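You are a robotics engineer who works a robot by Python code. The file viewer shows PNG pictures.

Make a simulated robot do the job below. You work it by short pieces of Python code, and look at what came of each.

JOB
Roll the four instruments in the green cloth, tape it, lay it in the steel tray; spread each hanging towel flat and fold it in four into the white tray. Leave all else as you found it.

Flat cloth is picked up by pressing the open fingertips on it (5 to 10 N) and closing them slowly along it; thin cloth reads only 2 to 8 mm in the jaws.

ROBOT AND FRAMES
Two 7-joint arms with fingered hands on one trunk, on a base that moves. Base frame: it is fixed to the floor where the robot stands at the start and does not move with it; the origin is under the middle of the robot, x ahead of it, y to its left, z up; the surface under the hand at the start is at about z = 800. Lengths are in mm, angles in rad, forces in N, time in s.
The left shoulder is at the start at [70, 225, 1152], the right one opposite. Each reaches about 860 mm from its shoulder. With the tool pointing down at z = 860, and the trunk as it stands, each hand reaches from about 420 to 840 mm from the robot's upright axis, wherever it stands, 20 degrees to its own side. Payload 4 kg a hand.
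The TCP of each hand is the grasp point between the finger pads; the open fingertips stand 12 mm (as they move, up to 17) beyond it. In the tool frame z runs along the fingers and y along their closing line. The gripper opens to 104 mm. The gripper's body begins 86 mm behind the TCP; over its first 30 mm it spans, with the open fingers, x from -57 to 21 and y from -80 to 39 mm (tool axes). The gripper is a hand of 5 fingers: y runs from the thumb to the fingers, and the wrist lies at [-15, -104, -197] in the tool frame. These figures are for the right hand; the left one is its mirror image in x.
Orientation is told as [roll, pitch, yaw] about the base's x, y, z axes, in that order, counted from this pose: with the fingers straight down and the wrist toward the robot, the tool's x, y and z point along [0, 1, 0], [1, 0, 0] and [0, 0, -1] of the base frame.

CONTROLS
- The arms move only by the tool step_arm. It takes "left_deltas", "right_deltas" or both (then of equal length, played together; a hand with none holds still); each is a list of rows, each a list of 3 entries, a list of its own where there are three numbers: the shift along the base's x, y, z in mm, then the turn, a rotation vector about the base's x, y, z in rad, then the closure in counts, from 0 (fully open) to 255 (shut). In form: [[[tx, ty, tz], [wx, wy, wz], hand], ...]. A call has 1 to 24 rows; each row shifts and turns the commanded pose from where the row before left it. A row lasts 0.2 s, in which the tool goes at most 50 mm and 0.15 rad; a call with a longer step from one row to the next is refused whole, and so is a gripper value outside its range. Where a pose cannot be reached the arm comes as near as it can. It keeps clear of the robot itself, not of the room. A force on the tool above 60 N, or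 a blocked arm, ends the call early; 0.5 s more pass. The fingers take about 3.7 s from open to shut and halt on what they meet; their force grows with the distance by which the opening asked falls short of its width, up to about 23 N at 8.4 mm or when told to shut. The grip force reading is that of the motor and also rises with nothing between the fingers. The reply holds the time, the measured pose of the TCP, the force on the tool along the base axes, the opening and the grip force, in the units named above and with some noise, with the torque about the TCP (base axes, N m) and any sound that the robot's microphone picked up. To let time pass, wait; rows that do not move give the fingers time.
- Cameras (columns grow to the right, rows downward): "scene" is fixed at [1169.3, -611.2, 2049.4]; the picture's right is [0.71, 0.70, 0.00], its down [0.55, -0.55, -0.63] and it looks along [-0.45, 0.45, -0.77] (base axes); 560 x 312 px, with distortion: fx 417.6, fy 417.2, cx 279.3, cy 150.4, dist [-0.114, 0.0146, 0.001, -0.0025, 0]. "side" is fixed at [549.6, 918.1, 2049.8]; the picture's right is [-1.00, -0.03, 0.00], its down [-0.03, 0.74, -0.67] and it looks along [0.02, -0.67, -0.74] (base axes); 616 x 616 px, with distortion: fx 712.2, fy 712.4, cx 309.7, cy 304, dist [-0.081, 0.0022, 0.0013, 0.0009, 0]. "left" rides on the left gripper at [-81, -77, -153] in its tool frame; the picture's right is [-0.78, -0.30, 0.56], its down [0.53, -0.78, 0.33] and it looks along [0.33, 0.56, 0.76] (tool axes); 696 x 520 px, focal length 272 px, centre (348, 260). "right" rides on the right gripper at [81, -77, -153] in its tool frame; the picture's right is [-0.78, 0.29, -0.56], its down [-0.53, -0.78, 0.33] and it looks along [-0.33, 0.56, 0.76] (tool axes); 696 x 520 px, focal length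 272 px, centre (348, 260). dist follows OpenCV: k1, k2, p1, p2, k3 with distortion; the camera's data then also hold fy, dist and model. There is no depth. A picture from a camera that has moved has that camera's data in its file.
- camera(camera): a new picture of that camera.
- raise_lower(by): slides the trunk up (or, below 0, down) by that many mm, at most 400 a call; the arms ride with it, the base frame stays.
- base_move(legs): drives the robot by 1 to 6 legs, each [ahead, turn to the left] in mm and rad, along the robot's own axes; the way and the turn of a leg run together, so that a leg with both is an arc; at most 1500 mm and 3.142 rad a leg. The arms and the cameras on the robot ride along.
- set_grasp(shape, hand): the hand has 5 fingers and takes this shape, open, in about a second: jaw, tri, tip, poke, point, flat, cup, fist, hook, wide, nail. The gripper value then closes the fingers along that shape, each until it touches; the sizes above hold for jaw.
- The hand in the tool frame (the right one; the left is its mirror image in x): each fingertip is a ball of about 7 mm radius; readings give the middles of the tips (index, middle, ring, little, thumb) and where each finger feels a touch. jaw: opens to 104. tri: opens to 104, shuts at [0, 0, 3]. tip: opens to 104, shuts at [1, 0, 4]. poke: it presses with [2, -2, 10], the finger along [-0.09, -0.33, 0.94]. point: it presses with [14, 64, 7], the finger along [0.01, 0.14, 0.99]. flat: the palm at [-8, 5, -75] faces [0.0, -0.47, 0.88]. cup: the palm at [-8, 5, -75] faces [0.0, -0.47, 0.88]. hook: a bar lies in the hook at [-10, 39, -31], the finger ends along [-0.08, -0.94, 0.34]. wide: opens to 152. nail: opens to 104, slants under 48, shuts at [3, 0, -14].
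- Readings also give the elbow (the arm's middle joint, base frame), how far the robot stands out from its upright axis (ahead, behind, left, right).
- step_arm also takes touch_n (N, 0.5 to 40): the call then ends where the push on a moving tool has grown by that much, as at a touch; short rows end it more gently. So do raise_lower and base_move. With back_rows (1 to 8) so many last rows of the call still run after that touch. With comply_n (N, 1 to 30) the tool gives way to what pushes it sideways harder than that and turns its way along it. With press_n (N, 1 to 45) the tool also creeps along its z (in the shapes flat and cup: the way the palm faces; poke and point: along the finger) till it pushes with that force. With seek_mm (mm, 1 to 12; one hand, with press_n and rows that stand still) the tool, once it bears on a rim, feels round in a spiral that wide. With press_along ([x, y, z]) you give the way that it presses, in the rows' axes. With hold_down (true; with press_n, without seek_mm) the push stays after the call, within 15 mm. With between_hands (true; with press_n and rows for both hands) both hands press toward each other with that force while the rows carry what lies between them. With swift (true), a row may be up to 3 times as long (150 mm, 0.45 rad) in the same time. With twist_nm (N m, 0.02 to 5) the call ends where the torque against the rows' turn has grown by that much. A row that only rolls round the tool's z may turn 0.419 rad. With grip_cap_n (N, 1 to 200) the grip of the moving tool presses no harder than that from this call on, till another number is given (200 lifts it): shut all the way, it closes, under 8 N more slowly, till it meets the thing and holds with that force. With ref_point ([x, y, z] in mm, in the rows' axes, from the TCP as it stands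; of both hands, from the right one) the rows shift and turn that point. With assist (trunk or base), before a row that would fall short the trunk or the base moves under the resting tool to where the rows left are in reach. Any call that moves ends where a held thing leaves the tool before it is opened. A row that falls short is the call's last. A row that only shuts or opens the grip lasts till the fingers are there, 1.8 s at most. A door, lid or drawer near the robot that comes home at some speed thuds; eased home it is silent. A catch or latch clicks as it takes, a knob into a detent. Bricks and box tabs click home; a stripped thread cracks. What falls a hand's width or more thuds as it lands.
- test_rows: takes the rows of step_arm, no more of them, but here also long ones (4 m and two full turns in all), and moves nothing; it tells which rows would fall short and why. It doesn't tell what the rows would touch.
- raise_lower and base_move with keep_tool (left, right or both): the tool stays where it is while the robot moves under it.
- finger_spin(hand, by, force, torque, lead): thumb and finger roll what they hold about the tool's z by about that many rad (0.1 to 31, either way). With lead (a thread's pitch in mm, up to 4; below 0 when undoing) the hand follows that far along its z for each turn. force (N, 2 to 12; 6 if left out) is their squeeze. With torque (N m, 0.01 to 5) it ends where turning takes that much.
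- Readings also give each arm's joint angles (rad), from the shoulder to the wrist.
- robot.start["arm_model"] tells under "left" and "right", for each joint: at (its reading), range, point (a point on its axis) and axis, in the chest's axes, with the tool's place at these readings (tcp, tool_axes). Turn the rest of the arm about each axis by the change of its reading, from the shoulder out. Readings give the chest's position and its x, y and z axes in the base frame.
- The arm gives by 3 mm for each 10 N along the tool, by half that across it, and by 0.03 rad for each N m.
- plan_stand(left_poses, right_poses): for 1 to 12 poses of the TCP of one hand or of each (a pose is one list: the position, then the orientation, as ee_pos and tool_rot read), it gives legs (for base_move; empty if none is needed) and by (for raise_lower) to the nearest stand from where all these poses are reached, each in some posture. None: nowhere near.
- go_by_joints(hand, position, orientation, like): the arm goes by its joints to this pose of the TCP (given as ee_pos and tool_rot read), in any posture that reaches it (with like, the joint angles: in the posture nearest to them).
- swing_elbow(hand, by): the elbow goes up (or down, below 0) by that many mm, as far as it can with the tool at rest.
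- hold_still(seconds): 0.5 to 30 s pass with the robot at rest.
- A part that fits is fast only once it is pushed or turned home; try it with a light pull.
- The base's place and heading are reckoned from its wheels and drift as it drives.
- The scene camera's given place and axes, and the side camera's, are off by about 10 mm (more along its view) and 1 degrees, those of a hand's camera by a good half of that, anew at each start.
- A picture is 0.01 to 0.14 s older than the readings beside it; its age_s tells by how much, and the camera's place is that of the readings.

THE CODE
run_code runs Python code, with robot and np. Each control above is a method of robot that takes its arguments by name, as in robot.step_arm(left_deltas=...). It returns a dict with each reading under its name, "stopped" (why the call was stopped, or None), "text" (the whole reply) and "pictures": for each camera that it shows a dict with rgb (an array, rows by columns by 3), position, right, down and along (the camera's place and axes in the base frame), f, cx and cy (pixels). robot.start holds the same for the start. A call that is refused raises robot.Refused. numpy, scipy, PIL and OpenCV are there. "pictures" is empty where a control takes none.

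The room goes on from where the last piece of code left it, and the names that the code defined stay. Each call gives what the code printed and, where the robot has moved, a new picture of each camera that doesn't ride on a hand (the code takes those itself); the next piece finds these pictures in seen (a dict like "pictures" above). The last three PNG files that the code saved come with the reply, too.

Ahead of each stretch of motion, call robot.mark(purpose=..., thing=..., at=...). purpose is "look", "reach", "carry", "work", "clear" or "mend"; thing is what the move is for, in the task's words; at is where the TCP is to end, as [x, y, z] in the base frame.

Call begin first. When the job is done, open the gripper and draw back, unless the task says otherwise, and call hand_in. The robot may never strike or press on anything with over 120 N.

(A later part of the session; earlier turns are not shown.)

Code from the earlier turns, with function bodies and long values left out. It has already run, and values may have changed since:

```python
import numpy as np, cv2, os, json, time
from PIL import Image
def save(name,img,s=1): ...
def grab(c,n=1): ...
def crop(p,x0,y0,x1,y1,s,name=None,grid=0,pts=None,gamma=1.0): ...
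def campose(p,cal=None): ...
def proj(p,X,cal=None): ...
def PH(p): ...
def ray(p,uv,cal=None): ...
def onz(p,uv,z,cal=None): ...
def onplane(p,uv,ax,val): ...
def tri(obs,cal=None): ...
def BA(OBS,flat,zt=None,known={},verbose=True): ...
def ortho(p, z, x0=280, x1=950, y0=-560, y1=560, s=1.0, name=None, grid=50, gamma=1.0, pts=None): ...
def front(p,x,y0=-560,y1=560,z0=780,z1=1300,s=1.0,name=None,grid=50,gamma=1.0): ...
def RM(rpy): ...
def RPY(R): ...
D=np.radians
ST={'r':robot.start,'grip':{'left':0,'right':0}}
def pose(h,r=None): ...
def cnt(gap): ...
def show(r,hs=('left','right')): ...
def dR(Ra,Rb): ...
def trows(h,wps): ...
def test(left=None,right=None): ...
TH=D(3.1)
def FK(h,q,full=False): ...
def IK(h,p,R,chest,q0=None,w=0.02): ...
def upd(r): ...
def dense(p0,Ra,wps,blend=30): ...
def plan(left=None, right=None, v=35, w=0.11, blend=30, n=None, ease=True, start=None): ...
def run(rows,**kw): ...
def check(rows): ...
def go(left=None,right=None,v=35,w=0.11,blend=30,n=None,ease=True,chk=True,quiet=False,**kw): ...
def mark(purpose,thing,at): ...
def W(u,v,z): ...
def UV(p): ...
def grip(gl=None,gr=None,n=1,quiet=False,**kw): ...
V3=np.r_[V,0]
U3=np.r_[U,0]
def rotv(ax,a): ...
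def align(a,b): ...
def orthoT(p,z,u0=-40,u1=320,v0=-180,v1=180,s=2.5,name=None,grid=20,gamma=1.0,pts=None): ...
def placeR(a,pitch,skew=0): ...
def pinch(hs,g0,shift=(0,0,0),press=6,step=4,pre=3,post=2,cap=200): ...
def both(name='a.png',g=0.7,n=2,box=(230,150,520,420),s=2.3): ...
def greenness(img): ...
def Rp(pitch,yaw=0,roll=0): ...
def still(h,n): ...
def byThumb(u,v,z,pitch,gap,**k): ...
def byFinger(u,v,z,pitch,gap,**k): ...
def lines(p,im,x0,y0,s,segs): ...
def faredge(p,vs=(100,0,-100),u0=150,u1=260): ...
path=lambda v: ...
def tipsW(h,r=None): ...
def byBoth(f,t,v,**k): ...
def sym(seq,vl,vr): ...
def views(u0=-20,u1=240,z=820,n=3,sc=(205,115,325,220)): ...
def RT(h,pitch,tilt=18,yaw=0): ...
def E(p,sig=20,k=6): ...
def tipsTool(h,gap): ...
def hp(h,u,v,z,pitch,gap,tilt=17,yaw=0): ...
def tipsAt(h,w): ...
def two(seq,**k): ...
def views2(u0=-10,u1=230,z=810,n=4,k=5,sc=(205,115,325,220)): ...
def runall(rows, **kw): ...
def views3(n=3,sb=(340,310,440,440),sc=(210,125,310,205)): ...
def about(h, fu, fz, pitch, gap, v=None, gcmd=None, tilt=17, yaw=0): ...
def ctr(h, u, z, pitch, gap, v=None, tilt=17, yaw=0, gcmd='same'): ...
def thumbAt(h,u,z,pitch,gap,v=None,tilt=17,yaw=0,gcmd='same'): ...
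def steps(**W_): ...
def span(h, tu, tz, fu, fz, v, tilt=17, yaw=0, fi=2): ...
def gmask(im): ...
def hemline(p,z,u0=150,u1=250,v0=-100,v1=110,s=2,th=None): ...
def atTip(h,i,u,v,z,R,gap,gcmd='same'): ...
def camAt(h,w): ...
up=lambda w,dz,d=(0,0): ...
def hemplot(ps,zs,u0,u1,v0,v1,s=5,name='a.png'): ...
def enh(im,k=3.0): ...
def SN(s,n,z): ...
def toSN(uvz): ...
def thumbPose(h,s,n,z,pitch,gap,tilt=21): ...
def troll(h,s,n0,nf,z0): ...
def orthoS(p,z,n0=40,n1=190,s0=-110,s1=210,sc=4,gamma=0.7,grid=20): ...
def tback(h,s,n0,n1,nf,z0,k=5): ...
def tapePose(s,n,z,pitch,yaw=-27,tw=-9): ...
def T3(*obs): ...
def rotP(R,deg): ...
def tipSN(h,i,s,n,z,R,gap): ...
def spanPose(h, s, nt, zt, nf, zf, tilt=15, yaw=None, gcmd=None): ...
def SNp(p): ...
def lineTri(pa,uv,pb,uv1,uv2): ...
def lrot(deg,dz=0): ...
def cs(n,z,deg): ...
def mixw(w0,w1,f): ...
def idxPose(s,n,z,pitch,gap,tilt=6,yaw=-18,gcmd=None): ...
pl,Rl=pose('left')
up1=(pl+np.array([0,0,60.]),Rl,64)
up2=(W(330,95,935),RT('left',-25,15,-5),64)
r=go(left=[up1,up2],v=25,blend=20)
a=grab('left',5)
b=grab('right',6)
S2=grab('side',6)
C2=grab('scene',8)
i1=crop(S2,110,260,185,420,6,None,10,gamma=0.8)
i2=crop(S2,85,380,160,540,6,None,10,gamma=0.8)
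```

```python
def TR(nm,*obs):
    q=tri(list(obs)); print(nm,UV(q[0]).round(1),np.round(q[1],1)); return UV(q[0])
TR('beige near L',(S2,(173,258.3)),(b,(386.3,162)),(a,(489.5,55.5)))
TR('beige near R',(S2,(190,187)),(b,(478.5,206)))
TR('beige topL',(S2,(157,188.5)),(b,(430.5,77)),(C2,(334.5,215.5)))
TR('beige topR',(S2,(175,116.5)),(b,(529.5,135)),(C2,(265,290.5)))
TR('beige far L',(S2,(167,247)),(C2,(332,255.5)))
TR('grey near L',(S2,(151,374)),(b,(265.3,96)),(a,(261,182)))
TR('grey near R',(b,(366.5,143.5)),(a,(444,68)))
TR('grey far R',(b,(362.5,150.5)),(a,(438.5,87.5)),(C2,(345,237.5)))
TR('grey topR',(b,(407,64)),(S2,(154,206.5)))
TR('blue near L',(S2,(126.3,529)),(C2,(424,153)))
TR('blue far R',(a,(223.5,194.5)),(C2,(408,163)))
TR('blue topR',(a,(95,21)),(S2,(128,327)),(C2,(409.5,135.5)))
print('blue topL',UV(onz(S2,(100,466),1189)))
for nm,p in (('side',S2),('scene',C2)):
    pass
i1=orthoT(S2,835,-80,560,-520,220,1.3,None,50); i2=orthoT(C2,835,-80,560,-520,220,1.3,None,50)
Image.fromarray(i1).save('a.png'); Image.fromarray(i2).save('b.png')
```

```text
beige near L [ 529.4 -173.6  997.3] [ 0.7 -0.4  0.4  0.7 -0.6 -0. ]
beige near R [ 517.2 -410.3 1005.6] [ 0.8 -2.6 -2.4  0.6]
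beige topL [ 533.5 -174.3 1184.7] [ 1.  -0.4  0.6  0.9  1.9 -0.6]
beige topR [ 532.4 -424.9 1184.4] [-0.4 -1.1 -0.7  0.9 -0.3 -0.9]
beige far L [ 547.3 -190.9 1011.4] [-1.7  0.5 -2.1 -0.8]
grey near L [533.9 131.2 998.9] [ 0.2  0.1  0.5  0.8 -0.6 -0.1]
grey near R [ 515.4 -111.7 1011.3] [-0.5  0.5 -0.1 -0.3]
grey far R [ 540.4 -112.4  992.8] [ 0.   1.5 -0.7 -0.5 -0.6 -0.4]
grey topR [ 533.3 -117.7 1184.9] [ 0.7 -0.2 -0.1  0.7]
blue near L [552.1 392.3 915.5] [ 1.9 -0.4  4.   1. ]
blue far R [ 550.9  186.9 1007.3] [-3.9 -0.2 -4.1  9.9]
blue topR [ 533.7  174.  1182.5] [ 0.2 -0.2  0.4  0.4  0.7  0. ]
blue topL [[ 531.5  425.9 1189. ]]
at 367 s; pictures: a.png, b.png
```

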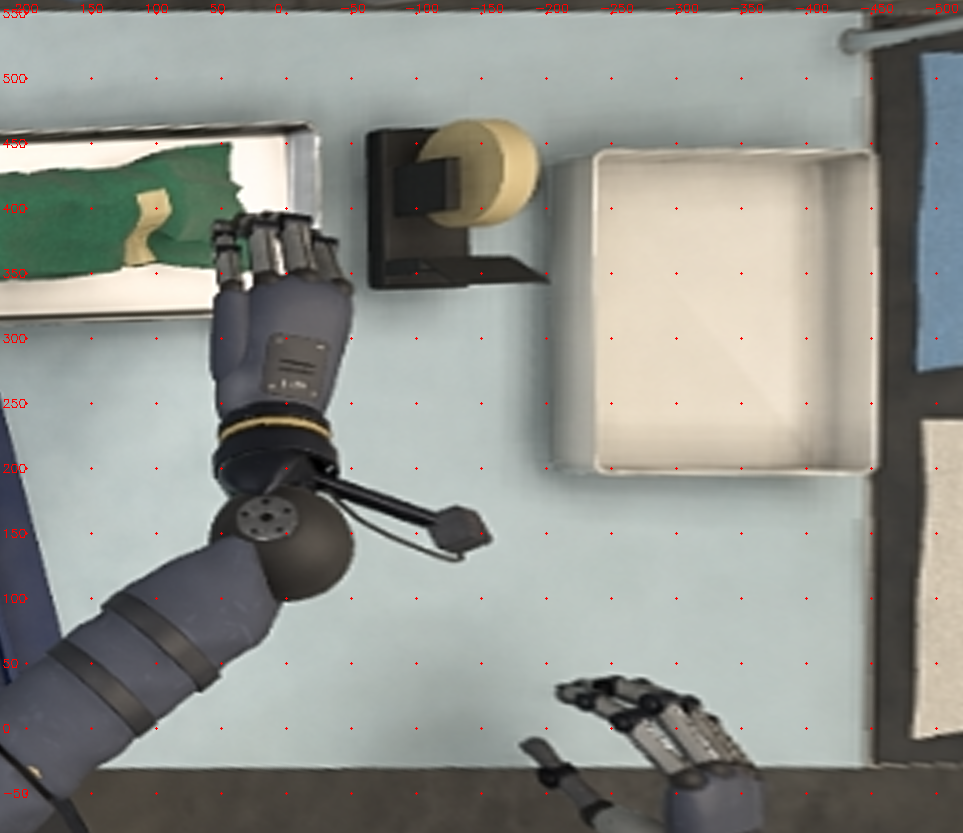

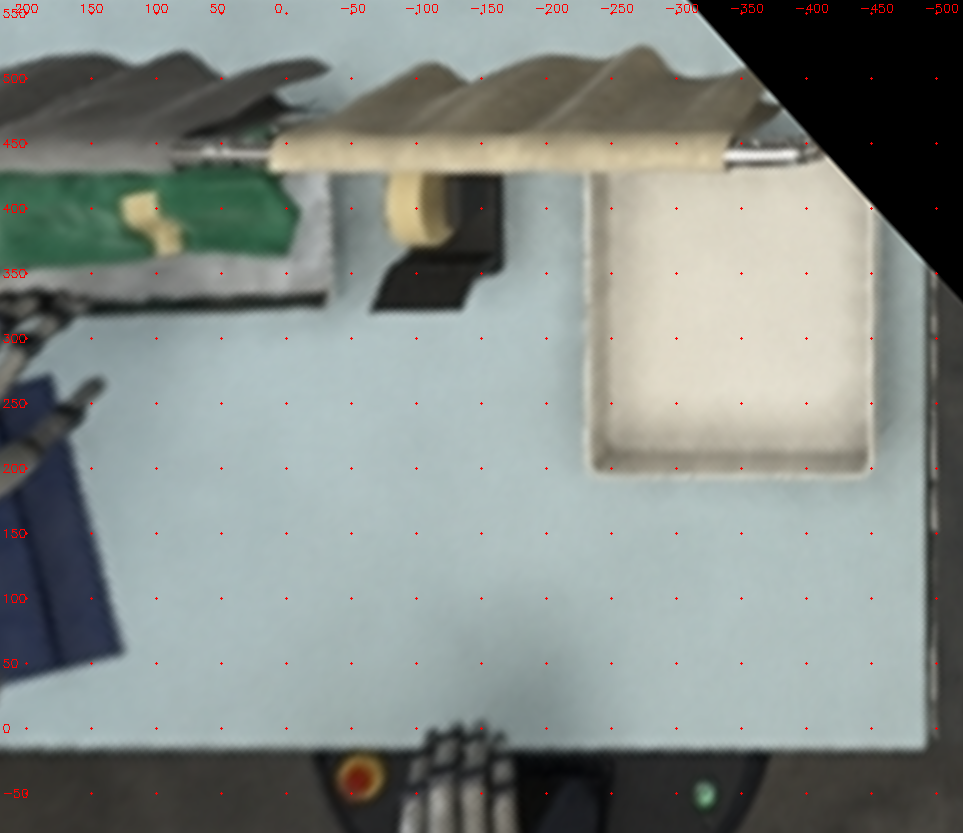

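```python
SG={'left':1,'right':-1}
def Rside(h,psi=60,beta=0,eps=0):
    # side pinch on a hanging flap; beta turns it about the hem (v); eps: in-plane turn (fingers point up by eps)
    return rotv(V3,D(beta))@rotv(U3,-SG[h]*D(eps))@RT(h,0,90,SG[h]*psi)
def testW(left=None,right=None):
    rows=steps(**{h:x for h,x in(('left',left),('right',right)) if x})
    return robot.test_rows(**{h+'_deltas':x for h,x in rows.items()})['text']
def chain(h,wps,base=(0,0,0),zc=1233,q0=None,nsub=4,verbose=True):
    q=np.array(ST['r'][h+'_joint angles']) if q0 is None else q0
    Q=rotv([0,0,1],-D(base[2])); o=np.array([base[0],base[1],0.]); out=[]
    for i,w in enumerate(wps):
        for f in (np.linspace(0,1,nsub+1)[1:] if i else [1]):
            p,R=mixw(wps[i-1],w,f) if i else w[:2]
            q,e,ea=IK(h,Q@(p-o),Q@R,np.array([0,0,zc]),q,w=0.3)
        q,e,ea=IK(h,Q@(p-o),Q@R,np.array([0,0,zc]),q,w=0.02)
        pts=FK(h,q,True)[2]
        if verbose: print(h[0],i,q.round(2),'err %.0f %.0f'%(e,ea),'elbow',(pts[3]+[0,0,zc]).round(0),'wrist',(pts[5]+[0,0,zc]).round(0))
        out.append((q,e,ea))
    return out
for h,v in (('left',112),('right',-95)):
    vv={'left':5,'right':-205}[h]
    wps=[(W(450,v+SG[h]*20,1040),Rside(h,60)),(W(520,v,1018),Rside(h,60)),(W(330,v,1180),Rside(h,60,30)),(W(310,vv,1380),Rside(h,60,30)),(W(315,vv,1185),Rside(h,60,45)),(W(140,vv,1000),Rside(h,60,60)),(W(-30,vv,822),Rside(h,60,80))]
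    chain(h,wps); globals()['wp_'+h]=wps
print(testW(wp_left,wp_right))
```

```text
l 0 [ 0.6 -0.3  0.3  1.2 -0.8 -0.2  1.9] err 0 0 elbow [265. 116. 989.] wrist [ 572.  143. 1025.]
l 1 [ 0.9 -0.2  0.1  0.7 -1.6 -0.3  3. ] err 7 3 elbow [ 329.  164. 1038.] wrist [ 638.  131. 1018.]
l 2 [ 0.8 -0.2 -0.2  1.8 -0.4 -1.6  1.7] err 0 0 elbow [ 314.  166. 1018.] wrist [ 476.  118. 1279.]
l 3 [ 1.4 -0.3 -0.3  1.4 -0.4 -1.9  1.9] err 0 0 elbow [ 376.  106. 1196.] wrist [ 462.   10. 1479.]
l 4 [ 1.  -0.3 -0.3  1.5 -0.4 -1.9  1.9] err 0 0 elbow [ 343.  113. 1084.] wrist [ 499.   12. 1332.]
l 5 [ 0.3 -0.3 -0.5  2.  -0.6 -2.   1.9] err 7 3 elbow [172. 102. 944.] wrist [ 360.   10. 1173.]
l 6 [-0.3 -0.3 -0.6  2.1 -0.6 -1.9  2. ] err 0 0 elbow [  6. 120. 926.] wrist [ 269.   -1. 1039.]
r 0 [ 0.8  0.1 -0.7  1.1 -0.9 -0.6  3. ] err 0 0 elbow [ 311. -262. 1010.] wrist [ 587. -120. 1025.]
r 1 [ 0.9 -0.2  0.1  0.6 -1.6 -0.2  3. ] err 12 4 elbow [ 340. -153. 1058.] wrist [ 645. -103. 1026.]
r 2 [ 0.8 -0.1 -0.3  1.8 -0.2 -1.6  1.8] err 0 0 elbow [ 324. -182. 1026.] wrist [ 488. -105. 1278.]
r 3 [ 1.3  0.  -0.   1.6 -0.1 -1.9  1.6] err 0 0 elbow [ 396. -229. 1178.] wrist [ 474. -216. 1478.]
r 4 [ 1.   0.  -0.1  1.7 -0.1 -1.9  1.6] err 0 0 elbow [ 354. -232. 1065.] wrist [ 511. -214. 1332.]
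r 5 [ 0.4 -0.3  0.2  2.2 -0.4 -2.   1.1] err 1 0 elbow [ 203. -115.  951.] wrist [ 379. -221. 1184.]
r 6 [-0.2 -0.3  0.2  2.3 -0.3 -1.8  1.1] err 0 0 elbow [  14. -115.  926.] wrist [ 281. -227. 1039.]
left hand would fall short: row 2, 6, 7 (row 2: joint 7 at its end (1 is at the shoulder); short by 23.0 mm and 0.0 rad; another posture of the arm reaches the last pose; with assist the robot looks for a place from which the rows are in reach)
right hand would fall short: row 2 (row 2: joint 7 at its end (1 is at the shoulder); short by 31.0 mm and 0.017 rad; another posture of the arm reaches the last pose; with assist the robot looks for a place from which the rows are in reach)
left fingertips at the last pose, as now bent (base frame): [[332.0, 26.0, 801.0], [315.0, 25.0, 798.0], [298.0, 27.0, 798.0], [282.0, 34.0, 804.0], [322.0, -42.0, 840.0]]
right fingertips at the last pose, as now bent (base frame): [[344.0, -237.0, 807.0], [328.0, -238.0, 804.0], [311.0, -241.0, 804.0], [295.0, -250.0, 810.0], [331.0, -190.0, 833.0]]
at 367 s; pictures: scene, side
```

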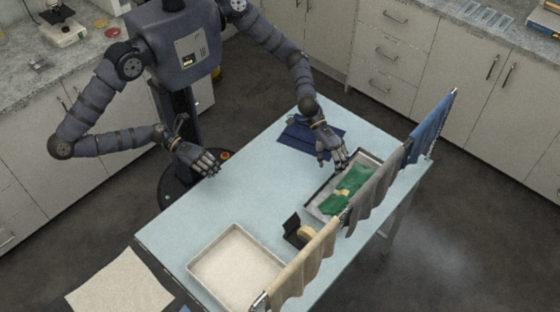

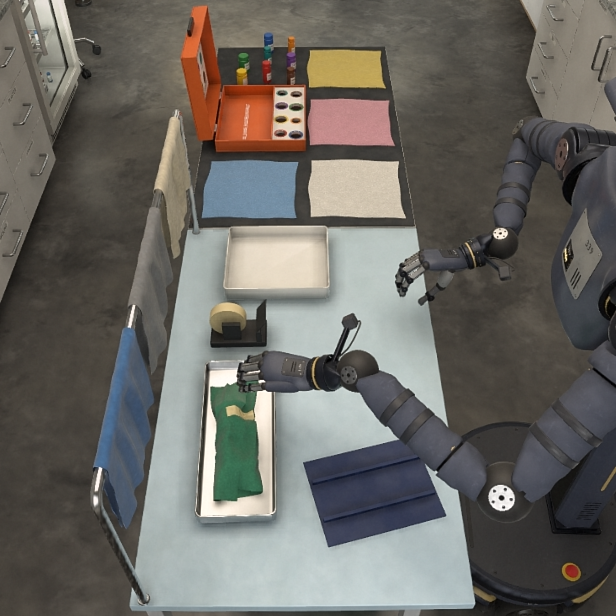

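```python
def Rtd(h,psi=60,beta=0,eps=0):
    # thumb behind the flap: beta=90 gives RT(h,psi-90,0,-SG*90)
    R=RT(h,psi-90,0,-SG[h]*90)
    return rotv(V3,D(beta))@rotv(U3,-SG[h]*D(eps))@rotv(V3,D(-90))@R
for h in ('left','right'):
    R=Rtd(h,60,0,20); print(h,'axes x,y,z in table frame',[(UV(R[:,i]*100+W(0,0,0))).round(0) for i in range(3)])
for h,v in (('left',112),('right',-95)):
    vv={'left':5,'right':-205}[h]
    q0=np.array([0.6,0.7,-1.0,1.6,0,-0.8,0.8])
    wps=[(W(450,v+SG[h]*20,1040),Rtd(h,60,0,20)),(W(520,v,1018),Rtd(h,60,0,20)),(W(330,v,1180),Rtd(h,50,45,25)),(W(310,vv,1380),Rtd(h,40,70,30))]
    o=chain(h,wps,base=(100,0,0),q0=q0)
    wps=[(W(310,vv,1380),Rtd(h,40,70,30)),(W(315,vv,1185),Rtd(h,40,80,30)),(W(140,vv,1000),Rtd(h,40,90,30)),(W(-30,vv,822),Rtd(h,40,90,30))]
    o=chain(h,wps,base=(-50,0,0),q0=o[-1][0])
```

```text
left axes x,y,z in table frame [array([-0., 34., 94.]), array([-50., -81.,  30.]), array([ 87., -47.,  17.])]
right axes x,y,z in table frame [array([ -0.,  34., -94.]), array([-50.,  81.,  30.]), array([87., 47., 17.])]
l 0 [ 0.7  0.6 -0.8  1.1 -0.2  0.9 -0.3] err 0 0 elbow [ 268.  395. 1030.] wrist [567. 323. 989.]
l 1 [ 1.   0.3 -0.8  0.5 -0.3  1.2 -0.3] err 0 0 elbow [ 344.  305. 1066.] wrist [638. 307. 967.]
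l 2 [ 1.1  1.1 -1.1  1.9  0.   0.3  0.7] err 0 0 elbow [ 221.  511. 1166.] wrist [ 455.  308. 1187.]
l 3 [ 2.1  0.8 -1.7  1.9  0.4 -0.   1.3] err 0 0 elbow [ 275.  458. 1346.] wrist [ 446.  203. 1391.]
l 0 [ 2.   0.5 -1.8  1.2  0.4  0.3  1.3] err 0 0 elbow [ 341.  375. 1347.] wrist [ 596.  203. 1391.]
l 1 [ 1.6  0.6 -1.6  1.3  0.4  0.3  1.1] err 0 0 elbow [ 357.  389. 1235.] wrist [ 604.  203. 1214.]
l 2 [ 0.8  0.8 -1.2  1.9  0.2 -0.   0.8] err 0 0 elbow [ 255.  445. 1071.] wrist [ 436.  194. 1047.]
l 3 [-0.   0.7 -0.9  1.9 -0.   0.2  0.4] err 0 0 elbow [ 78. 414. 962.] wrist [266. 185. 869.]
r 0 [ 0.8  0.5 -0.8  0.9 -0.2  1.  -0.2] err 0 0 elbow [ 303. -361. 1043.] wrist [ 600. -289.  989.]
r 1 [ 1.1  0.1 -0.9  0.1 -0.2  1.3 -0.3] err 7 2 elbow [ 372. -244. 1100.] wrist [ 655. -262.  975.]
r 2 [ 1.2  1.  -1.2  1.8 -0.   0.4  0.8] err 0 0 elbow [ 255. -491. 1166.] wrist [ 487. -286. 1187.]
r 3 [ 1.9  1.1 -1.5  1.6 -0.1  0.6  1.7] err 0 0 elbow [ 214. -519. 1280.] wrist [ 478. -399. 1391.]
r 0 [ 1.8  0.7 -1.5  0.8 -0.1  1.   1.6] err 0 0 elbow [ 333. -415. 1297.] wrist [ 628. -399. 1391.]
r 1 [ 1.5  0.7 -1.5  0.9 -0.1  0.9  1.4] err 0 0 elbow [ 328. -431. 1214.] wrist [ 637. -399. 1214.]
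r 2 [ 1.   1.2 -1.4  1.6  0.1  0.7  1.1] err 0 0 elbow [ 201. -519. 1158.] wrist [ 469. -408. 1047.]
r 3 [ 0.5  1.2 -1.4  1.6  0.4  0.9  0.4] err 0 0 elbow [ 134. -525. 1109.] wrist [ 299. -417.  869.]
at 367 s; pictures: none, as the robot has not moved
```

```python
def toRobot(w,base):
    Q=rotv([0,0,1],-D(base[2])); return (Q@(w[0]-np.array([base[0],base[1],0.])),Q@w[1])+tuple(w[2:])
def stage2(far,vA,vB,pend,yawF=75,yawN=70,tiltN=40,tiltF=15):
    near='right' if far=='left' else 'left'; s=-SG[far]
    P={}
    for h,u,yw,tl in ((far,172,yawF,tiltF),(near,-28,yawN,tiltN)):
        P[h]=[(W(u,vA,1170),RT(h,-15,tl,s*yw)),(W(u,vB,990),RT(h,0,tl,s*yw)),(W(u,(vA+vB)/2,940),RT(h,pend/2,tl,s*yw)),(W(u,vA,828),RT(h,pend,tl,s*yw))]
    return P
for far,vA,vB,pend in (('left',0,-190,-35),('left',-190,0,30)):
    for base in ((-80,-60,0),):
        print('==',far,vA,vB,pend,base)
        P=stage2(far,vA,vB,pend)
        for h in P: chain(h,P[h],base=base,q0=np.array([0.6,0.7,-1.0,1.6,0,-0.8,0.8]))
        T={h:[toRobot(w,base) for w in P[h]] for h in P}
        pre={h:[toRobot((W(50,-95+SG[h]*100,1170),RT(h,-30,20,0)),base)] for h in P}
        print(testW(**{h:pre[h]+T[h] for h in P}))
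```

```text
== left 0 -190 -35 (-80, -60, 0)
l 0 [ 1.2  0.2 -0.4  1.1  1.5 -1.7 -0.5] err 0 0 elbow [ 380.  294. 1141.] wrist [ 621.  222. 1323.]
l 1 [ 1.2 -0.2 -0.7  0.6  1.2 -1.4 -0.6] err 0 0 elbow [ 377.  143. 1143.] wrist [ 645.  -10. 1177.]
l 2 [ 0.9  0.1 -0.5  1.   1.3 -1.3 -0.8] err 0 0 elbow [ 337.  243. 1040.] wrist [ 624.  133. 1087.]
l 3 [ 0.8  0.1 -0.3  0.6  1.6 -1.4 -1.5] err 0 0 elbow [ 310.  269. 1010.] wrist [607. 263. 921.]
r 0 [ 2.3 -0.1 -1.7  1.9  1.5 -2.   3. ] err 29 14 elbow [ 321. -156. 1436.] wrist [ 261.  126. 1320.]
r 1 [ 1.2  0.7 -1.7  2.5  0.4 -2.   3. ] err 25 6 elbow [ 316. -429. 1149.] wrist [ 276. -122. 1133.]
r 2 [ 1.3  0.4 -1.9  2.2  0.3 -2.   3. ] err 39 19 elbow [ 366. -334. 1136.] wrist [ 269.  -47. 1067.]
r 3 [ 1.2 -0.3 -2.3  1.4  0.6 -2.   3. ] err 54 18 elbow [ 343.  -98. 1098.] wrist [269. 140. 912.]
right hand would fall short: row 1, 2, 3, 4, 5 (row 1: joint 4 at its end (1 is at the shoulder); short by 240.0 mm and 0.105 rad; the last pose is in reach with the trunk moved by -500.0 mm; with assist the robot looks for a place from which the rows are in reach)
left fingertips at the last pose, as now bent (base frame): [[609.0, 26.0, 849.0], [626.0, 29.0, 845.0], [643.0, 33.0, 845.0], [658.0, 41.0, 853.0], [595.0, 90.0, 803.0]]
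right fingertips at the last pose, as now bent (base frame): [[420.0, 32.0, 844.0], [411.0, 21.0, 835.0], [399.0, 10.0, 830.0], [382.0, 1.0, 830.0], [399.0, 70.0, 810.0]]
== left -190 0 30 (-80, -60, 0)
l 0 [ 1.4 -0.2 -0.5  0.8  1.2 -1.5 -0.5] err 0 0 elbow [ 390.  164. 1178.] wrist [ 631.   32. 1323.]
l 1 [ 1.   0.2 -0.5  1.1  1.2 -1.6 -0.6] err 0 0 elbow [ 357.  277. 1078.] wrist [ 635.  179. 1177.]
l 2 [ 1.2 -0.1 -0.7  0.6  1.  -1.6 -0.6] err 0 0 elbow [ 378.  172. 1126.] wrist [ 656.   35. 1147.]
l 3 [ 1.2 -0.3 -1.6  0.3  1.6 -1.1 -0.5] err 38 12 elbow [ 358.   93. 1139.] wrist [ 609.  -70. 1057.]
r 0 [ 2.2  0.5 -1.8  2.5  1.3 -2.   3. ] err 22 9 elbow [ 308. -379. 1403.] wrist [ 263.  -85. 1313.]
r 1 [ 1.3  0.2 -1.6  2.1  0.5 -2.   3. ] err 36 18 elbow [ 381. -269. 1130.] wrist [ 284.   26. 1140.]
r 2 [ 0.9  0.5 -1.5  2.3  0.2 -2.   3. ] err 9 5 elbow [ 299. -366. 1041.] wrist [ 265.  -63. 1098.]
r 3 [ 0.5  0.9 -1.3  2.2  0.1 -1.4  3. ] err 0 0 elbow [ 185. -470. 1043.] wrist [ 281. -177. 1003.]
left hand would fall short: row 5 (row 5: the arm is stretched; short by 115.0 mm and 0.209 rad; no clear posture reaches the last pose from here; it does with the base 200.0 mm ahead and 0.0 to the left; with assist the robot looks for a place from which the rows are in reach)
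right hand would fall short: row 1, 2, 3, 4 (row 1: joint 4 at its end (1 is at the shoulder); short by 240.0 mm and 0.105 rad; another posture of the arm reaches the last pose; with assist the robot looks for a place from which the rows are in reach)
left fingertips at the last pose, as now bent (base frame): [[619.0, -163.0, 807.0], [634.0, -156.0, 803.0], [651.0, -151.0, 802.0], [669.0, -151.0, 808.0], [604.0, -96.0, 846.0]]
right fingertips at the last pose, as now bent (base frame): [[431.0, -160.0, 815.0], [417.0, -160.0, 806.0], [402.0, -163.0, 799.0], [384.0, -172.0, 797.0], [407.0, -116.0, 840.0]]
at 367 s; pictures: scene, side
```

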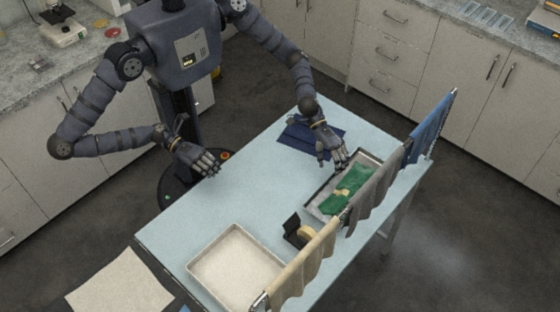

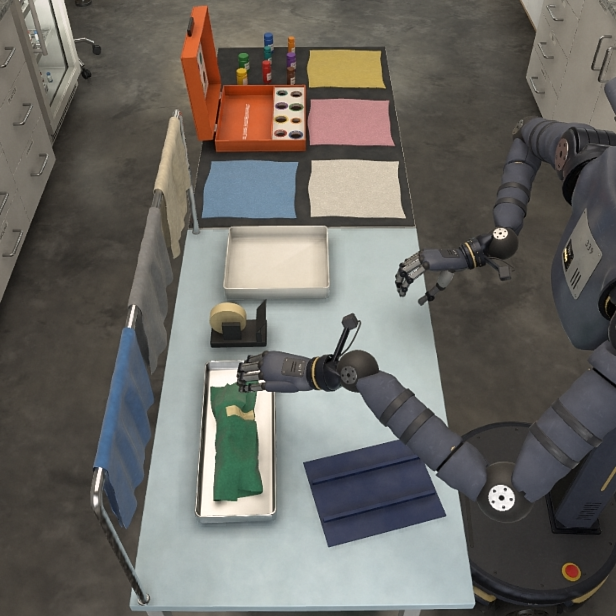

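```python
def Rc(h,alpha,beta=0,ty=0,pitch=-50,roll=0):
    # cloth grip: alpha 0 = from the hem, 90 = from the side; beta pitches about the hem; ty = towel yaw
    return rotv([0,0,1],TH+D(ty))@rotv([0,1,0],D(beta))@rotv([0,0,1],-TH)@RT(h,pitch,roll,-SG[h]*alpha)
def testB(P,base,dz=0):
    T={h:[toRobot((w[0]-np.array([0,0,dz]),)+tuple(w[1:]),base) for w in P[h]] for h in P}
    t=testW(**T); return '\n'.join(l[:230] for l in t.split('\n') if 'fingertips' not in l)
def job(vA,vB):
    P={}
    P['right']=[(W(315,-205,1185),Rtd('right',45,80,30)),(W(140,-205,1000),Rtd('right',40,90,30)),(W(-25,-205,825),Rc('right',60)),(W(-55,-215,800),Rc('right',55,0,0,-55)),
                (W(40,-170,1050),Rc('right',60,15,-30)),(W(-30,vA,1175),Rc('right',80,20,-90)),(W(-30,vB,990),Rc('right',80,20,-90)),(W(-30,vA,828),Rc('right',85,0,-90)),(W(-55,vB+25,800),Rc('right',25,0,0,-55))]
    P['left']=[(W(315,5,1185),Rtd('left',45,80,30)),(W(140,5,1000),Rtd('left',40,90,30)),(W(-25,5,825),Rc('left',60)),(W(-55,0,800),Rc('left',25,0,0,-55)),
                (W(145,10,1050),Rc('left',15,15,-30)),(W(175,vA,1175),Rc('left',0,20,-80)),(W(175,vB,990),Rc('left',0,20,-75)),(W(175,vA,828),Rc('left',0,15,-85,roll=10)),(W(-55,vA-25,800),Rc('left',25,0,0,-55))]
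    return P
for base in ((-100,-100,0),(-100,-100,-10),(-60,-100,0),(-100,-50,-10),(-140,-80,-5)):
    for vA,vB in ((-20,-210),):
        print(base,vA,vB); print(testB(job(vA,vB),base))
P=job(-20,-210)
for h in P: chain(h,P[h],base=(-100,-100,0),q0=np.array([1.5,0.7,-1.5,0.9,-0.1,0.9,1.4]))
```

```text
(-100, -100, 0) -20 -210
left hand would fall short: row 8 (row 8: the arm is stretched; short by 29.0 mm and 0.035 rad; another posture of the arm reaches the last pose; with assist the robot looks for a place from which the rows are in reach)
(-100, -100, -10) -20 -210
right hand would fall short: row 1 (row 1: the arm is stretched; short by 15.0 mm and 0.035 rad; another posture of the arm reaches the last pose; with assist the robot looks for a place from which the rows are in reach)
(-60, -100, 0) -20 -210
right hand would fall short: row 6, 7, 8 (row 6: joint 4 at its end (1 is at the shoulder); short by 182.0 mm and 0.628 rad; another posture of the arm reaches the last pose; with assist the robot looks for a place from which the 
(-100, -50, -10) -20 -210
left hand would fall short: row 9 (row 9: the arm would meet the robot's body; short by 9.0 mm and 0.052 rad; another posture of the arm reaches the last pose; with assist the robot looks for a place from which the rows are in rea
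right hand would fall short: row 1 (row 1: the arm is stretched; short by 21.0 mm and 0.052 rad; another posture of the arm reaches the last pose; with assist the robot looks for a place from which the rows are in reach)
(-140, -80, -5) -20 -210
left hand would fall short: row 8 (row 8: joint 4 at its end (1 is at the shoulder); short by 63.0 mm and 0.087 rad; another posture of the arm reaches the last pose; with assist the robot looks for a place from which the rows are
right hand would fall short: row 1, 2 (row 1: the arm is stretched; short by 35.0 mm and 0.07 rad; another posture of the arm reaches the last pose; with assist the robot looks for a place from which the rows are in reach)
r 0 [ 1.6  0.4 -1.5  0.6 -0.1  0.9  1.5] err 0 0 elbow [ 379. -342. 1230.] wrist [ 686. -295. 1233.]
r 1 [ 1.1  0.9 -1.4  1.5  0.   0.5  1.2] err 0 0 elbow [ 265. -469. 1125.] wrist [ 519. -308. 1047.]
r 2 [ 0.4  0.9 -1.1  1.6  0.1  0.6  0.6] err 0 0 elbow [ 152. -481. 1041.] wrist [ 354. -317.  872.]
r 3 [ 0.1  0.9 -1.   1.6  0.2  0.7  0.4] err 0 0 elbow [ 113. -473. 1019.] wrist [ 306. -323.  828.]
r 4 [ 0.3  0.7 -0.5  2.3  0.4 -0.7  0.6] err 0 0 elbow [ 157. -427.  986.] wrist [ 342. -216. 1120.]
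r 5 [ 0.4 -0.3 -1.1  2.2 -1.1 -1.7  0.8] err 0 0 elbow [201. -95. 959.] wrist [ 207.   63. 1227.]
r 6 [-0.   0.6 -0.9  2.4 -1.  -1.3  1.5] err 0 0 elbow [  81. -389.  946.] wrist [ 217. -127. 1042.]
r 7 [ 0.1  0.1 -1.2  1.6 -1.4 -1.3  1.6] err 0 0 elbow [ 103. -231.  904.] wrist [206.  61. 875.]
r 8 [ 0.2  0.8 -1.4  1.8 -1.7 -0.9  2.3] err 0 0 elbow [ 126. -454. 1002.] wrist [ 220. -215.  828.]
l 0 [ 1.6  0.6 -1.6  0.9 -0.1  0.6  1.5] err 0 0 elbow [ 356.  390. 1231.] wrist [ 654.  299. 1233.]
l 1 [ 0.9  0.9 -1.2  1.7  0.   0.3  1.1] err 0 0 elbow [ 243.  478. 1109.] wrist [ 486.  294. 1047.]
l 2 [ 0.1  0.9 -0.9  1.7  0.   0.4  0.6] err 0 0 elbow [ 108.  465. 1009.] wrist [321. 285. 872.]
l 3 [-0.5  0.2 -0.3  1.8 -0.   0.3  0. ] err 0 0 elbow [-71. 289. 941.] wrist [198. 184. 828.]
l 4 [ 0.6  0.7 -0.6  1.9  1.  -0.7  0. ] err 0 0 elbow [ 233.  431. 1033.] wrist [ 462.  257. 1149.]
l 5 [ 1.2  0.5 -0.6  1.3  1.7 -1.3 -0.8] err 0 0 elbow [ 353.  359. 1130.] wrist [ 601.  268. 1294.]
l 6 [ 0.9  0.1 -0.8  1.1  1.4 -0.9 -0.8] err 0 0 elbow [ 344.  247. 1049.] wrist [ 595.   75. 1109.]
l 7 [ 1.   0.1 -0.5  0.1  1.8 -1.4 -1.9] err 8 3 elbow [ 361.  252. 1078.] wrist [634. 278. 933.]
l 8 [-0.6 -0.2 -0.1  1.8  2.1 -0.5 -2.4] err 0 0 elbow [-84. 142. 952.] wrist [201. 139. 828.]
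at 367 s; pictures: scene, side
```

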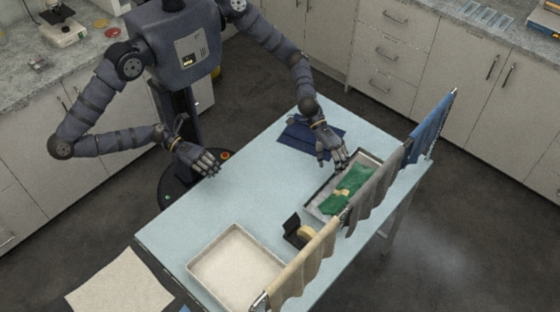

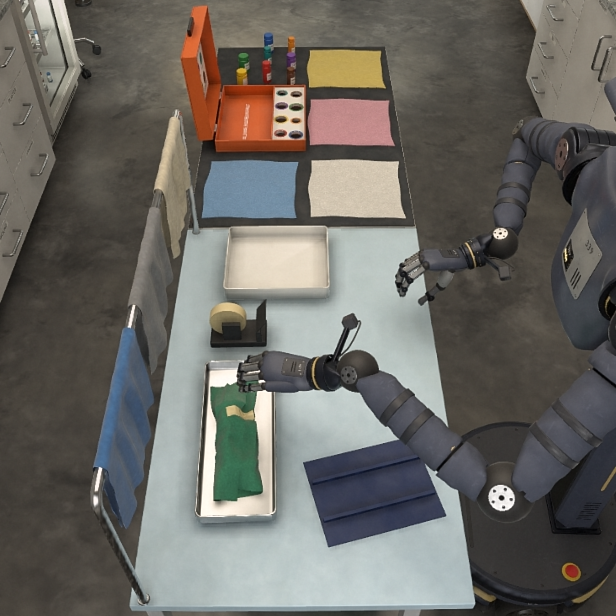

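```python
def short(t):
    import re
    if 'every row' in t: return 'OK'
    return ' | '.join(l[0]+':'+re.search(r'row [\d, ]+',l).group(0)+re.search(r'short by [\d.]+',l).group(0)[8:] for l in t.split('\n') if 'fall short' in l)
def job(vA,vB,an=70):
    P={}
    P['right']=[(W(315,-205,1185),Rtd('right',45,80,30)),(W(140,-205,1000),Rtd('right',40,90,30)),(W(-25,-205,825),Rc('right',60)),(W(-55,-215,800),Rc('right',55,0,0,-55)),
                (W(40,-170,1050),Rc('right',70,15,-30)),(W(-30,vA,1175),Rc('right',90,0,-70,-35)),(W(-30,vB,990),Rc('right',90,0,-85,-35)),(W(-30,vA,828),Rc('right',90,0,-90,-45)),(W(-55,vB+25,800),Rc('right',25,0,0,-55))]
    P['left']=[(W(315,5,1185),Rtd('left',45,80,30)),(W(140,5,1000),Rtd('left',40,90,30)),(W(-25,5,825),Rc('left',60)),(W(-55,0,800),Rc('left',25,0,0,-55)),
                (W(145,10,1050),Rc('left',15,15,-30)),(W(175,vA,1175),Rc('left',0,20,-80)),(W(175,vB,990),Rc('left',0,20,-75)),(W(175,vA,828),Rc('left',0,15,-75,roll=8)),(W(-55,vA-25,800),Rc('left',35,0,0,-55))]
    return P
for dz in (0,-80):
    for x in (-140,-110,-80,-50):
        print(dz,x,[short(testB(job(-20,-210),(x,y,hd),dz)) for y,hd in ((-100,0),(-100,-6),(-60,-6))])
def rail(vl,vr):
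    return {h:[(W(440,v+SG[h]*50,1000),Rtd(h,60,0,20)),(W(535,v,1015),Rtd(h,60,0,20)),(W(400,v,1150),Rtd(h,55,45,25)),(W(310,v,1400),Rtd(h,45,70,30))] for h,v in (('left',vl),('right',vr))}
for dz in (0,-80):
    print(dz,[short(testB(rail(112,-92),b,dz)) for b in ((80,0,0),(110,0,0),(110,10,8),(140,0,0))])
```

```text
0 -140 ['l:row 8  35.0 | r:row 1  17.0', 'r:row 1, 2  38.0', 'r:row 1, 2  42.0']
0 -110 ['r:row 7  161.0', 'r:row 1  10.0', 'r:row 1, 7  14.0']
0 -80 ['r:row 6, 7, 8  112.0', 'r:row 7  163.0', 'r:row 7, 8  233.0']
0 -50 ['r:row 6, 7, 8  164.0', 'r:row 6, 7, 8  122.0', 'r:row 6, 7, 8  136.0']
-80 -140 ['r:row 1, 7  21.0', 'r:row 1, 2  42.0', 'r:row 1, 2  45.0']
-80 -110 ['r:row 7, 8  155.0', 'r:row 1, 7  14.0', 'r:row 1, 7, 8  19.0']
-80 -80 ['r:row 7, 8, 9  194.0', 'r:row 7, 8  156.0', 'r:row 7, 8, 9  200.0']
-80 -50 ['r:row 6, 7, 8, 9  191.0', 'r:row 6, 7, 8, 9  143.0', 'l:row 5  23.0 | r:row 6, 7, 8, 9  153.0']
0 ['l:row 2  34.0 | r:row 2, 3, 4  73.0', 'r:row 2, 4  32.0', 'l:row 2  33.0', 'OK']
-80 ['r:row 2, 3, 4  30.0', 'OK', 'OK', 'OK']
at 367 s; pictures: scene, side
```

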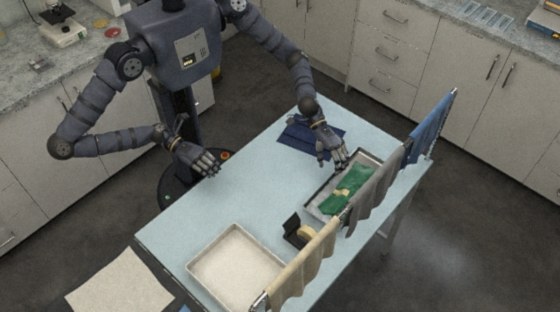

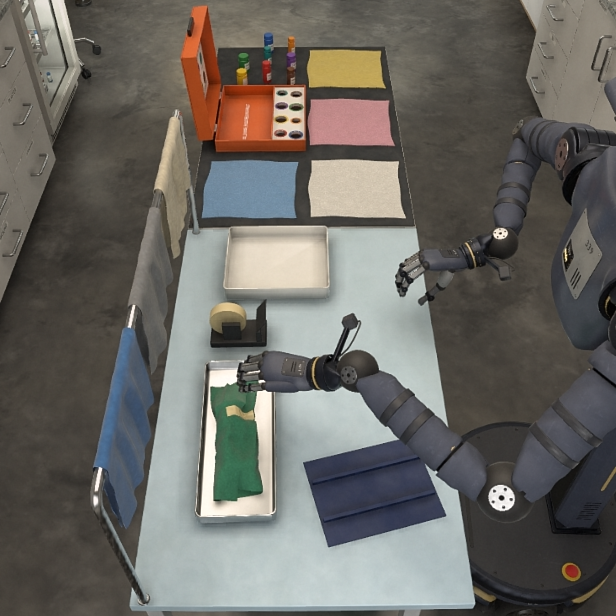

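```python
def job(vA,pn=-15,yh=10):
    vB=vA-190; P={}
    P['right']=[(W(315,-205,1185),Rtd('right',45,80,30)),(W(140,-205,1000),Rtd('right',40,90,30)),(W(-25,-205,825),Rc('right',60)),(W(-55,-215,800),Rc('right',55,0,0,-55)),
                (W(40,-130,1020),RT('right',-30,10,45)),(W(-30,vA,1175),RT('right',pn,15,yh)),(W(-30,vB,990),RT('right',pn-5,15,0)),(W(-30,vA,828),RT('right',-40,5,5)),(W(-55,vB+25,800),Rc('right',25,0,0,-55))]
    P['left']=[(W(315,5,1185),Rtd('left',45,80,30)),(W(140,5,1000),Rtd('left',40,90,30)),(W(-25,5,825),Rc('left',60)),(W(-55,0,800),Rc('left',25,0,0,-55)),
                (W(145,50,1020),Rc('left',15,15,-30)),(W(175,vA,1175),Rc('left',0,20,-80)),(W(175,vB,990),Rc('left',0,20,-75)),(W(175,vA,828),Rc('left',0,15,-75,roll=8)),(W(-55,vA-25,800),Rc('left',30,0,0,-55))]
    return P
for dz in (0,-60):
  for vA in (-20,40,100):
    for pn in (-15,-30):
        print(dz,vA,pn,[short(testB(job(vA,pn),(x,-100,0),dz)) for x in (-120,-90,-60)])
```

```text
0 -20 -15 ['OK', 'r:row 7, 8  141.0', 'r:row 7, 8  192.0']
0 -20 -30 ['r:row 7  142.0', 'r:row 7, 8  211.0', 'r:row 6, 7, 8  81.0']
0 40 -15 ['l:row 8  5.0', 'OK', 'r:row 7, 8  118.0']
0 40 -30 ['l:row 8  5.0', 'r:row 7  100.0', 'r:row 7, 8  166.0']
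0 100 -15 ['l:row 8  22.0', 'OK', 'OK']
0 100 -30 ['l:row 8  22.0', 'OK', 'OK']
-60 -20 -15 ['r:row 7  44.0', 'r:row 7, 8  126.0', 'r:row 7, 8, 9  167.0']
-60 -20 -30 ['r:row 7, 8  151.0', 'r:row 7, 8  197.0', 'r:row 7, 8, 9  227.0']
-60 40 -15 ['OK', 'r:row 7, 8  65.0', 'r:row 7, 8  111.0']
-60 40 -30 ['r:row 7  62.0', 'r:row 7, 8  129.0', 'r:row 7, 8  164.0']
-60 100 -15 ['OK', 'OK', 'r:row 7  34.0']
-60 100 -30 ['OK', 'OK', 'r:row 7  74.0']
at 367 s; pictures: scene, side
```

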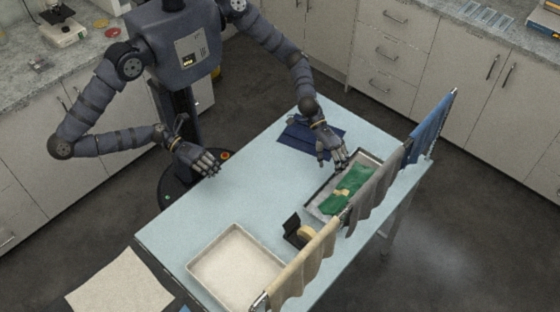

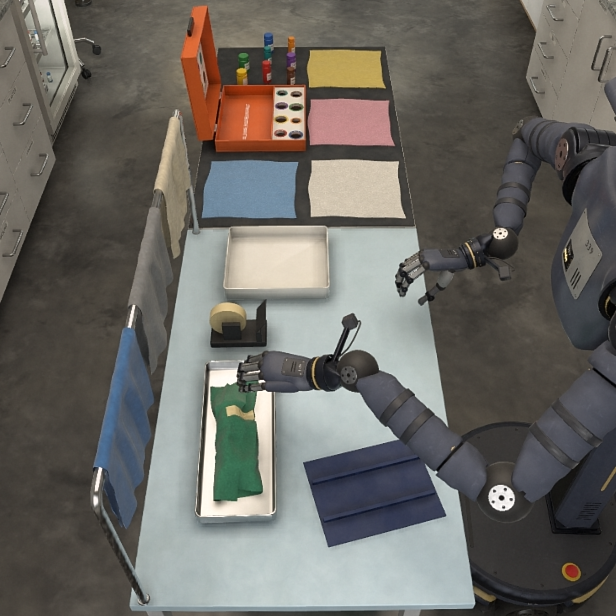

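```python
S2=grab('side',4); C2=grab('scene',8)
crop(S2,440,120,616,616,2.2,'a.png',20,gamma=0.5)
crop(C2,130,20,290,230,5,'b.png',10,gamma=0.5)
b=grab('right',4); crop(b,0,260,696,520,2,'c.png',20,gamma=0.6)
```

```text
at 367 s; pictures: a.png, b.png, c.png
```

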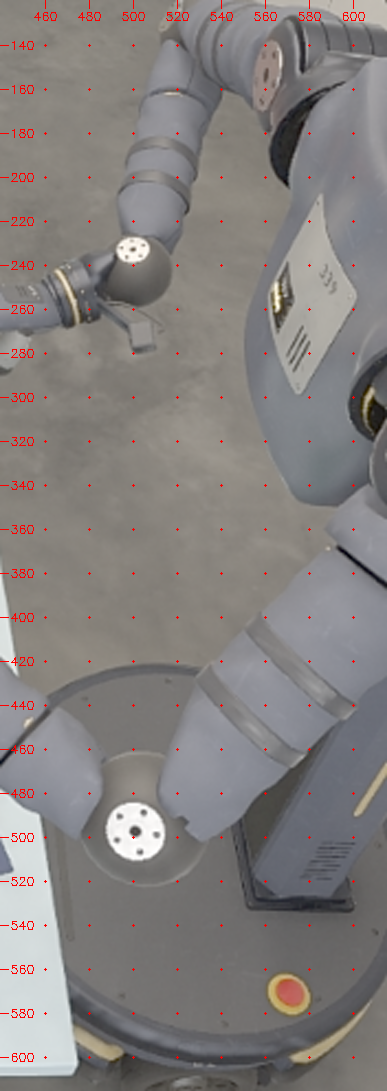

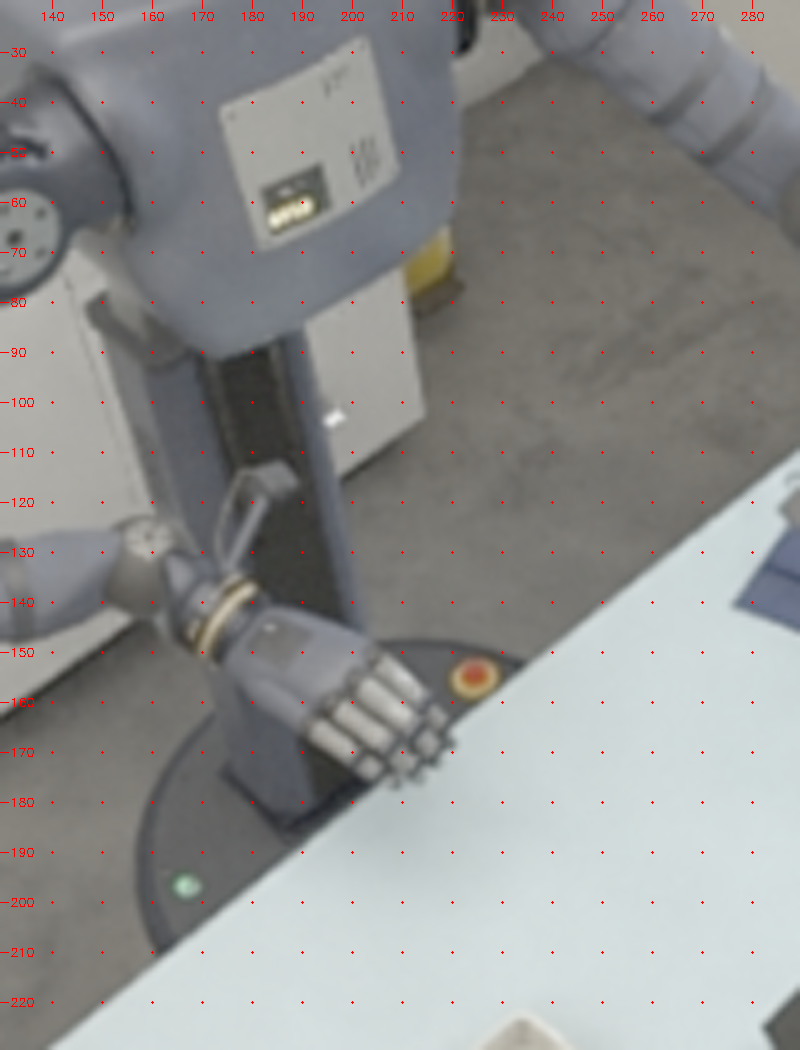

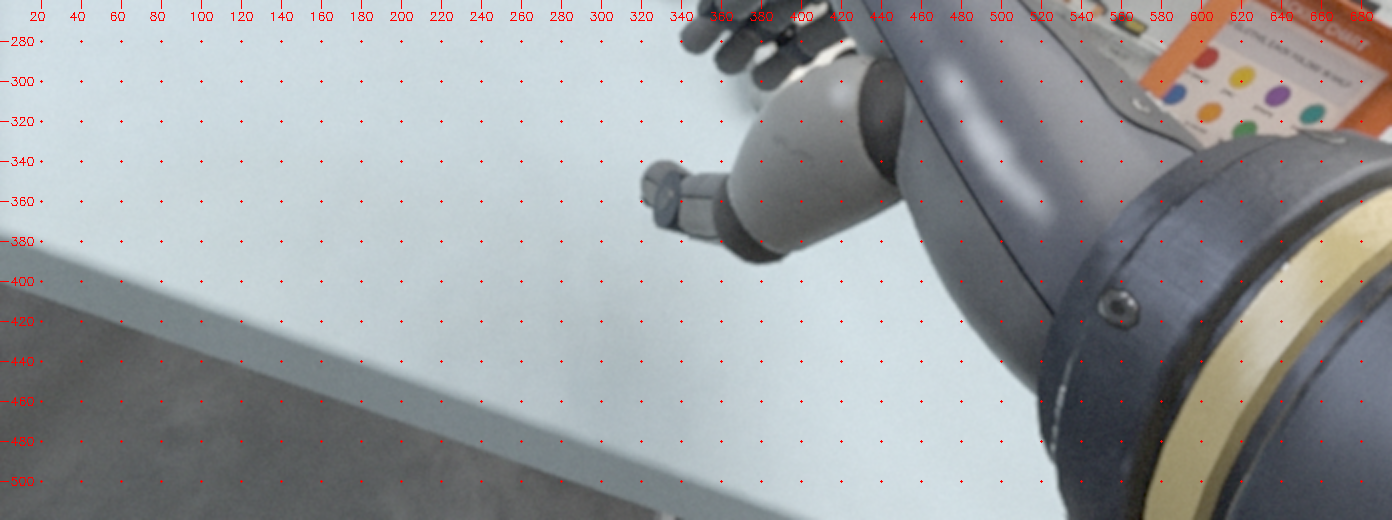

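```python
q=tri([(S2,(570.5,570)),(C2,(224.3,155))]); print('estop',q)
zb=q[0][2]-12
for uv in [(553,532),(599,533),(546,492)]: print('col foot side',uv,onz(S2,uv,zb))
for uv in [(187,188),(174,175)]: print('col foot scene',uv,onz(C2,uv,zb))
for uv in [(530,600),(465,445),(510,423)]: print('rim',onz(S2,uv,zb))
print('far leg foot',UV(onz(C2,(383,254),0)),UV(onz(C2,(377,231),150)))
print('chest plate',T3((S2,(576,298)),(C2,(209,54))), T3((S2,(562,264)),(C2,(181.5,69.5))))
crop(S2,380,560,500,616,8,'a.png',10,gamma=0.6)
```

```text
estop (array([-81.4, 189.2, 261.5]), array([ 0.1, -0. ,  0.1,  0.1]))
col foot side (553, 532) [[-57.1  81.  249.5]]
col foot side (599, 533) [[-181.7   80.6  249.5]]
col foot side (546, 492) [[-57.4 -36.6 249.5]]
col foot scene (187, 188) [[-58.1 -89.4 249.5]]
col foot scene (174, 175) [[-176.5  -88.3  249.5]]
rim [[ 31.5 265.  249.5]]
rim [[ 154.8 -178.8  249.5]]
rim [[  13.1 -259.   249.5]]
far leg foot [[532.8 446.7   0. ]] [[455.1 454.6 150. ]]
chest plate [ 127.5   56.1 1138.5] [ 122.6  -53.4 1116.9]
at 367 s; pictures: a.png
```

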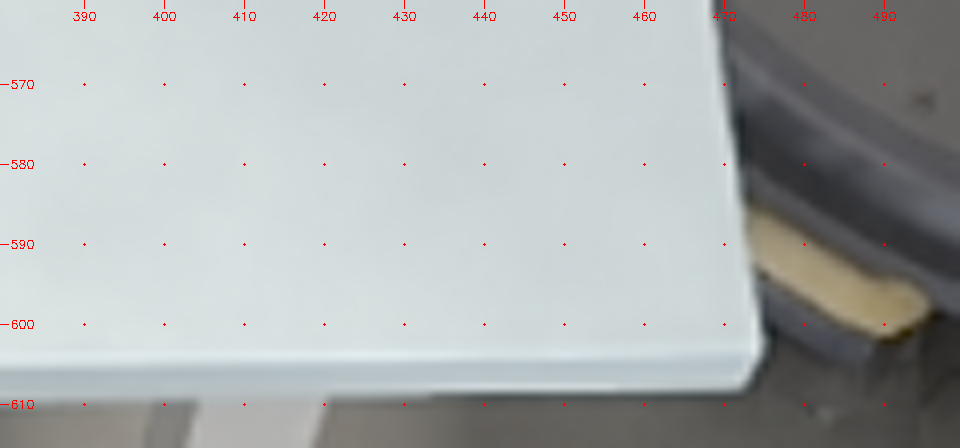

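```python
for z in (700,600,500,300,150): print(z,UV(onz(S2,(411,613),z)), UV(onz(b,(333,517),z)), UV(onz(b,(5,515),z)),UV(onz(b,(5,410),z)))
crop(C2,300,150,470,312,6,'a.png',10,gamma=0.5)
```

```text
700 [[ 59.4 463.9 700. ]] [[  -0.7 -236.8  700. ]] [[-58.2  -4.9 700. ]] [[ -5.7  56.3 700. ]]
600 [[ 45.4 431.3 600. ]] [[  47.9 -278.   600. ]] [[-28.7  30.8 600. ]] [[ 41.2 112.4 600. ]]
500 [[ 31.4 398.6 500. ]] [[  96.4 -319.2  500. ]] [[  0.8  66.5 500. ]] [[ 88.1 168.4 500. ]]
300 [[  3.3 333.2 300. ]] [[ 193.5 -401.6  300. ]] [[ 59.7 137.9 300. ]] [[181.8 280.4 300. ]]
150 [[-17.7 284.2 150. ]] [[ 266.3 -463.4  150. ]] [[103.9 191.5 150. ]] [[252.1 364.5 150. ]]
at 367 s; pictures: a.png
```

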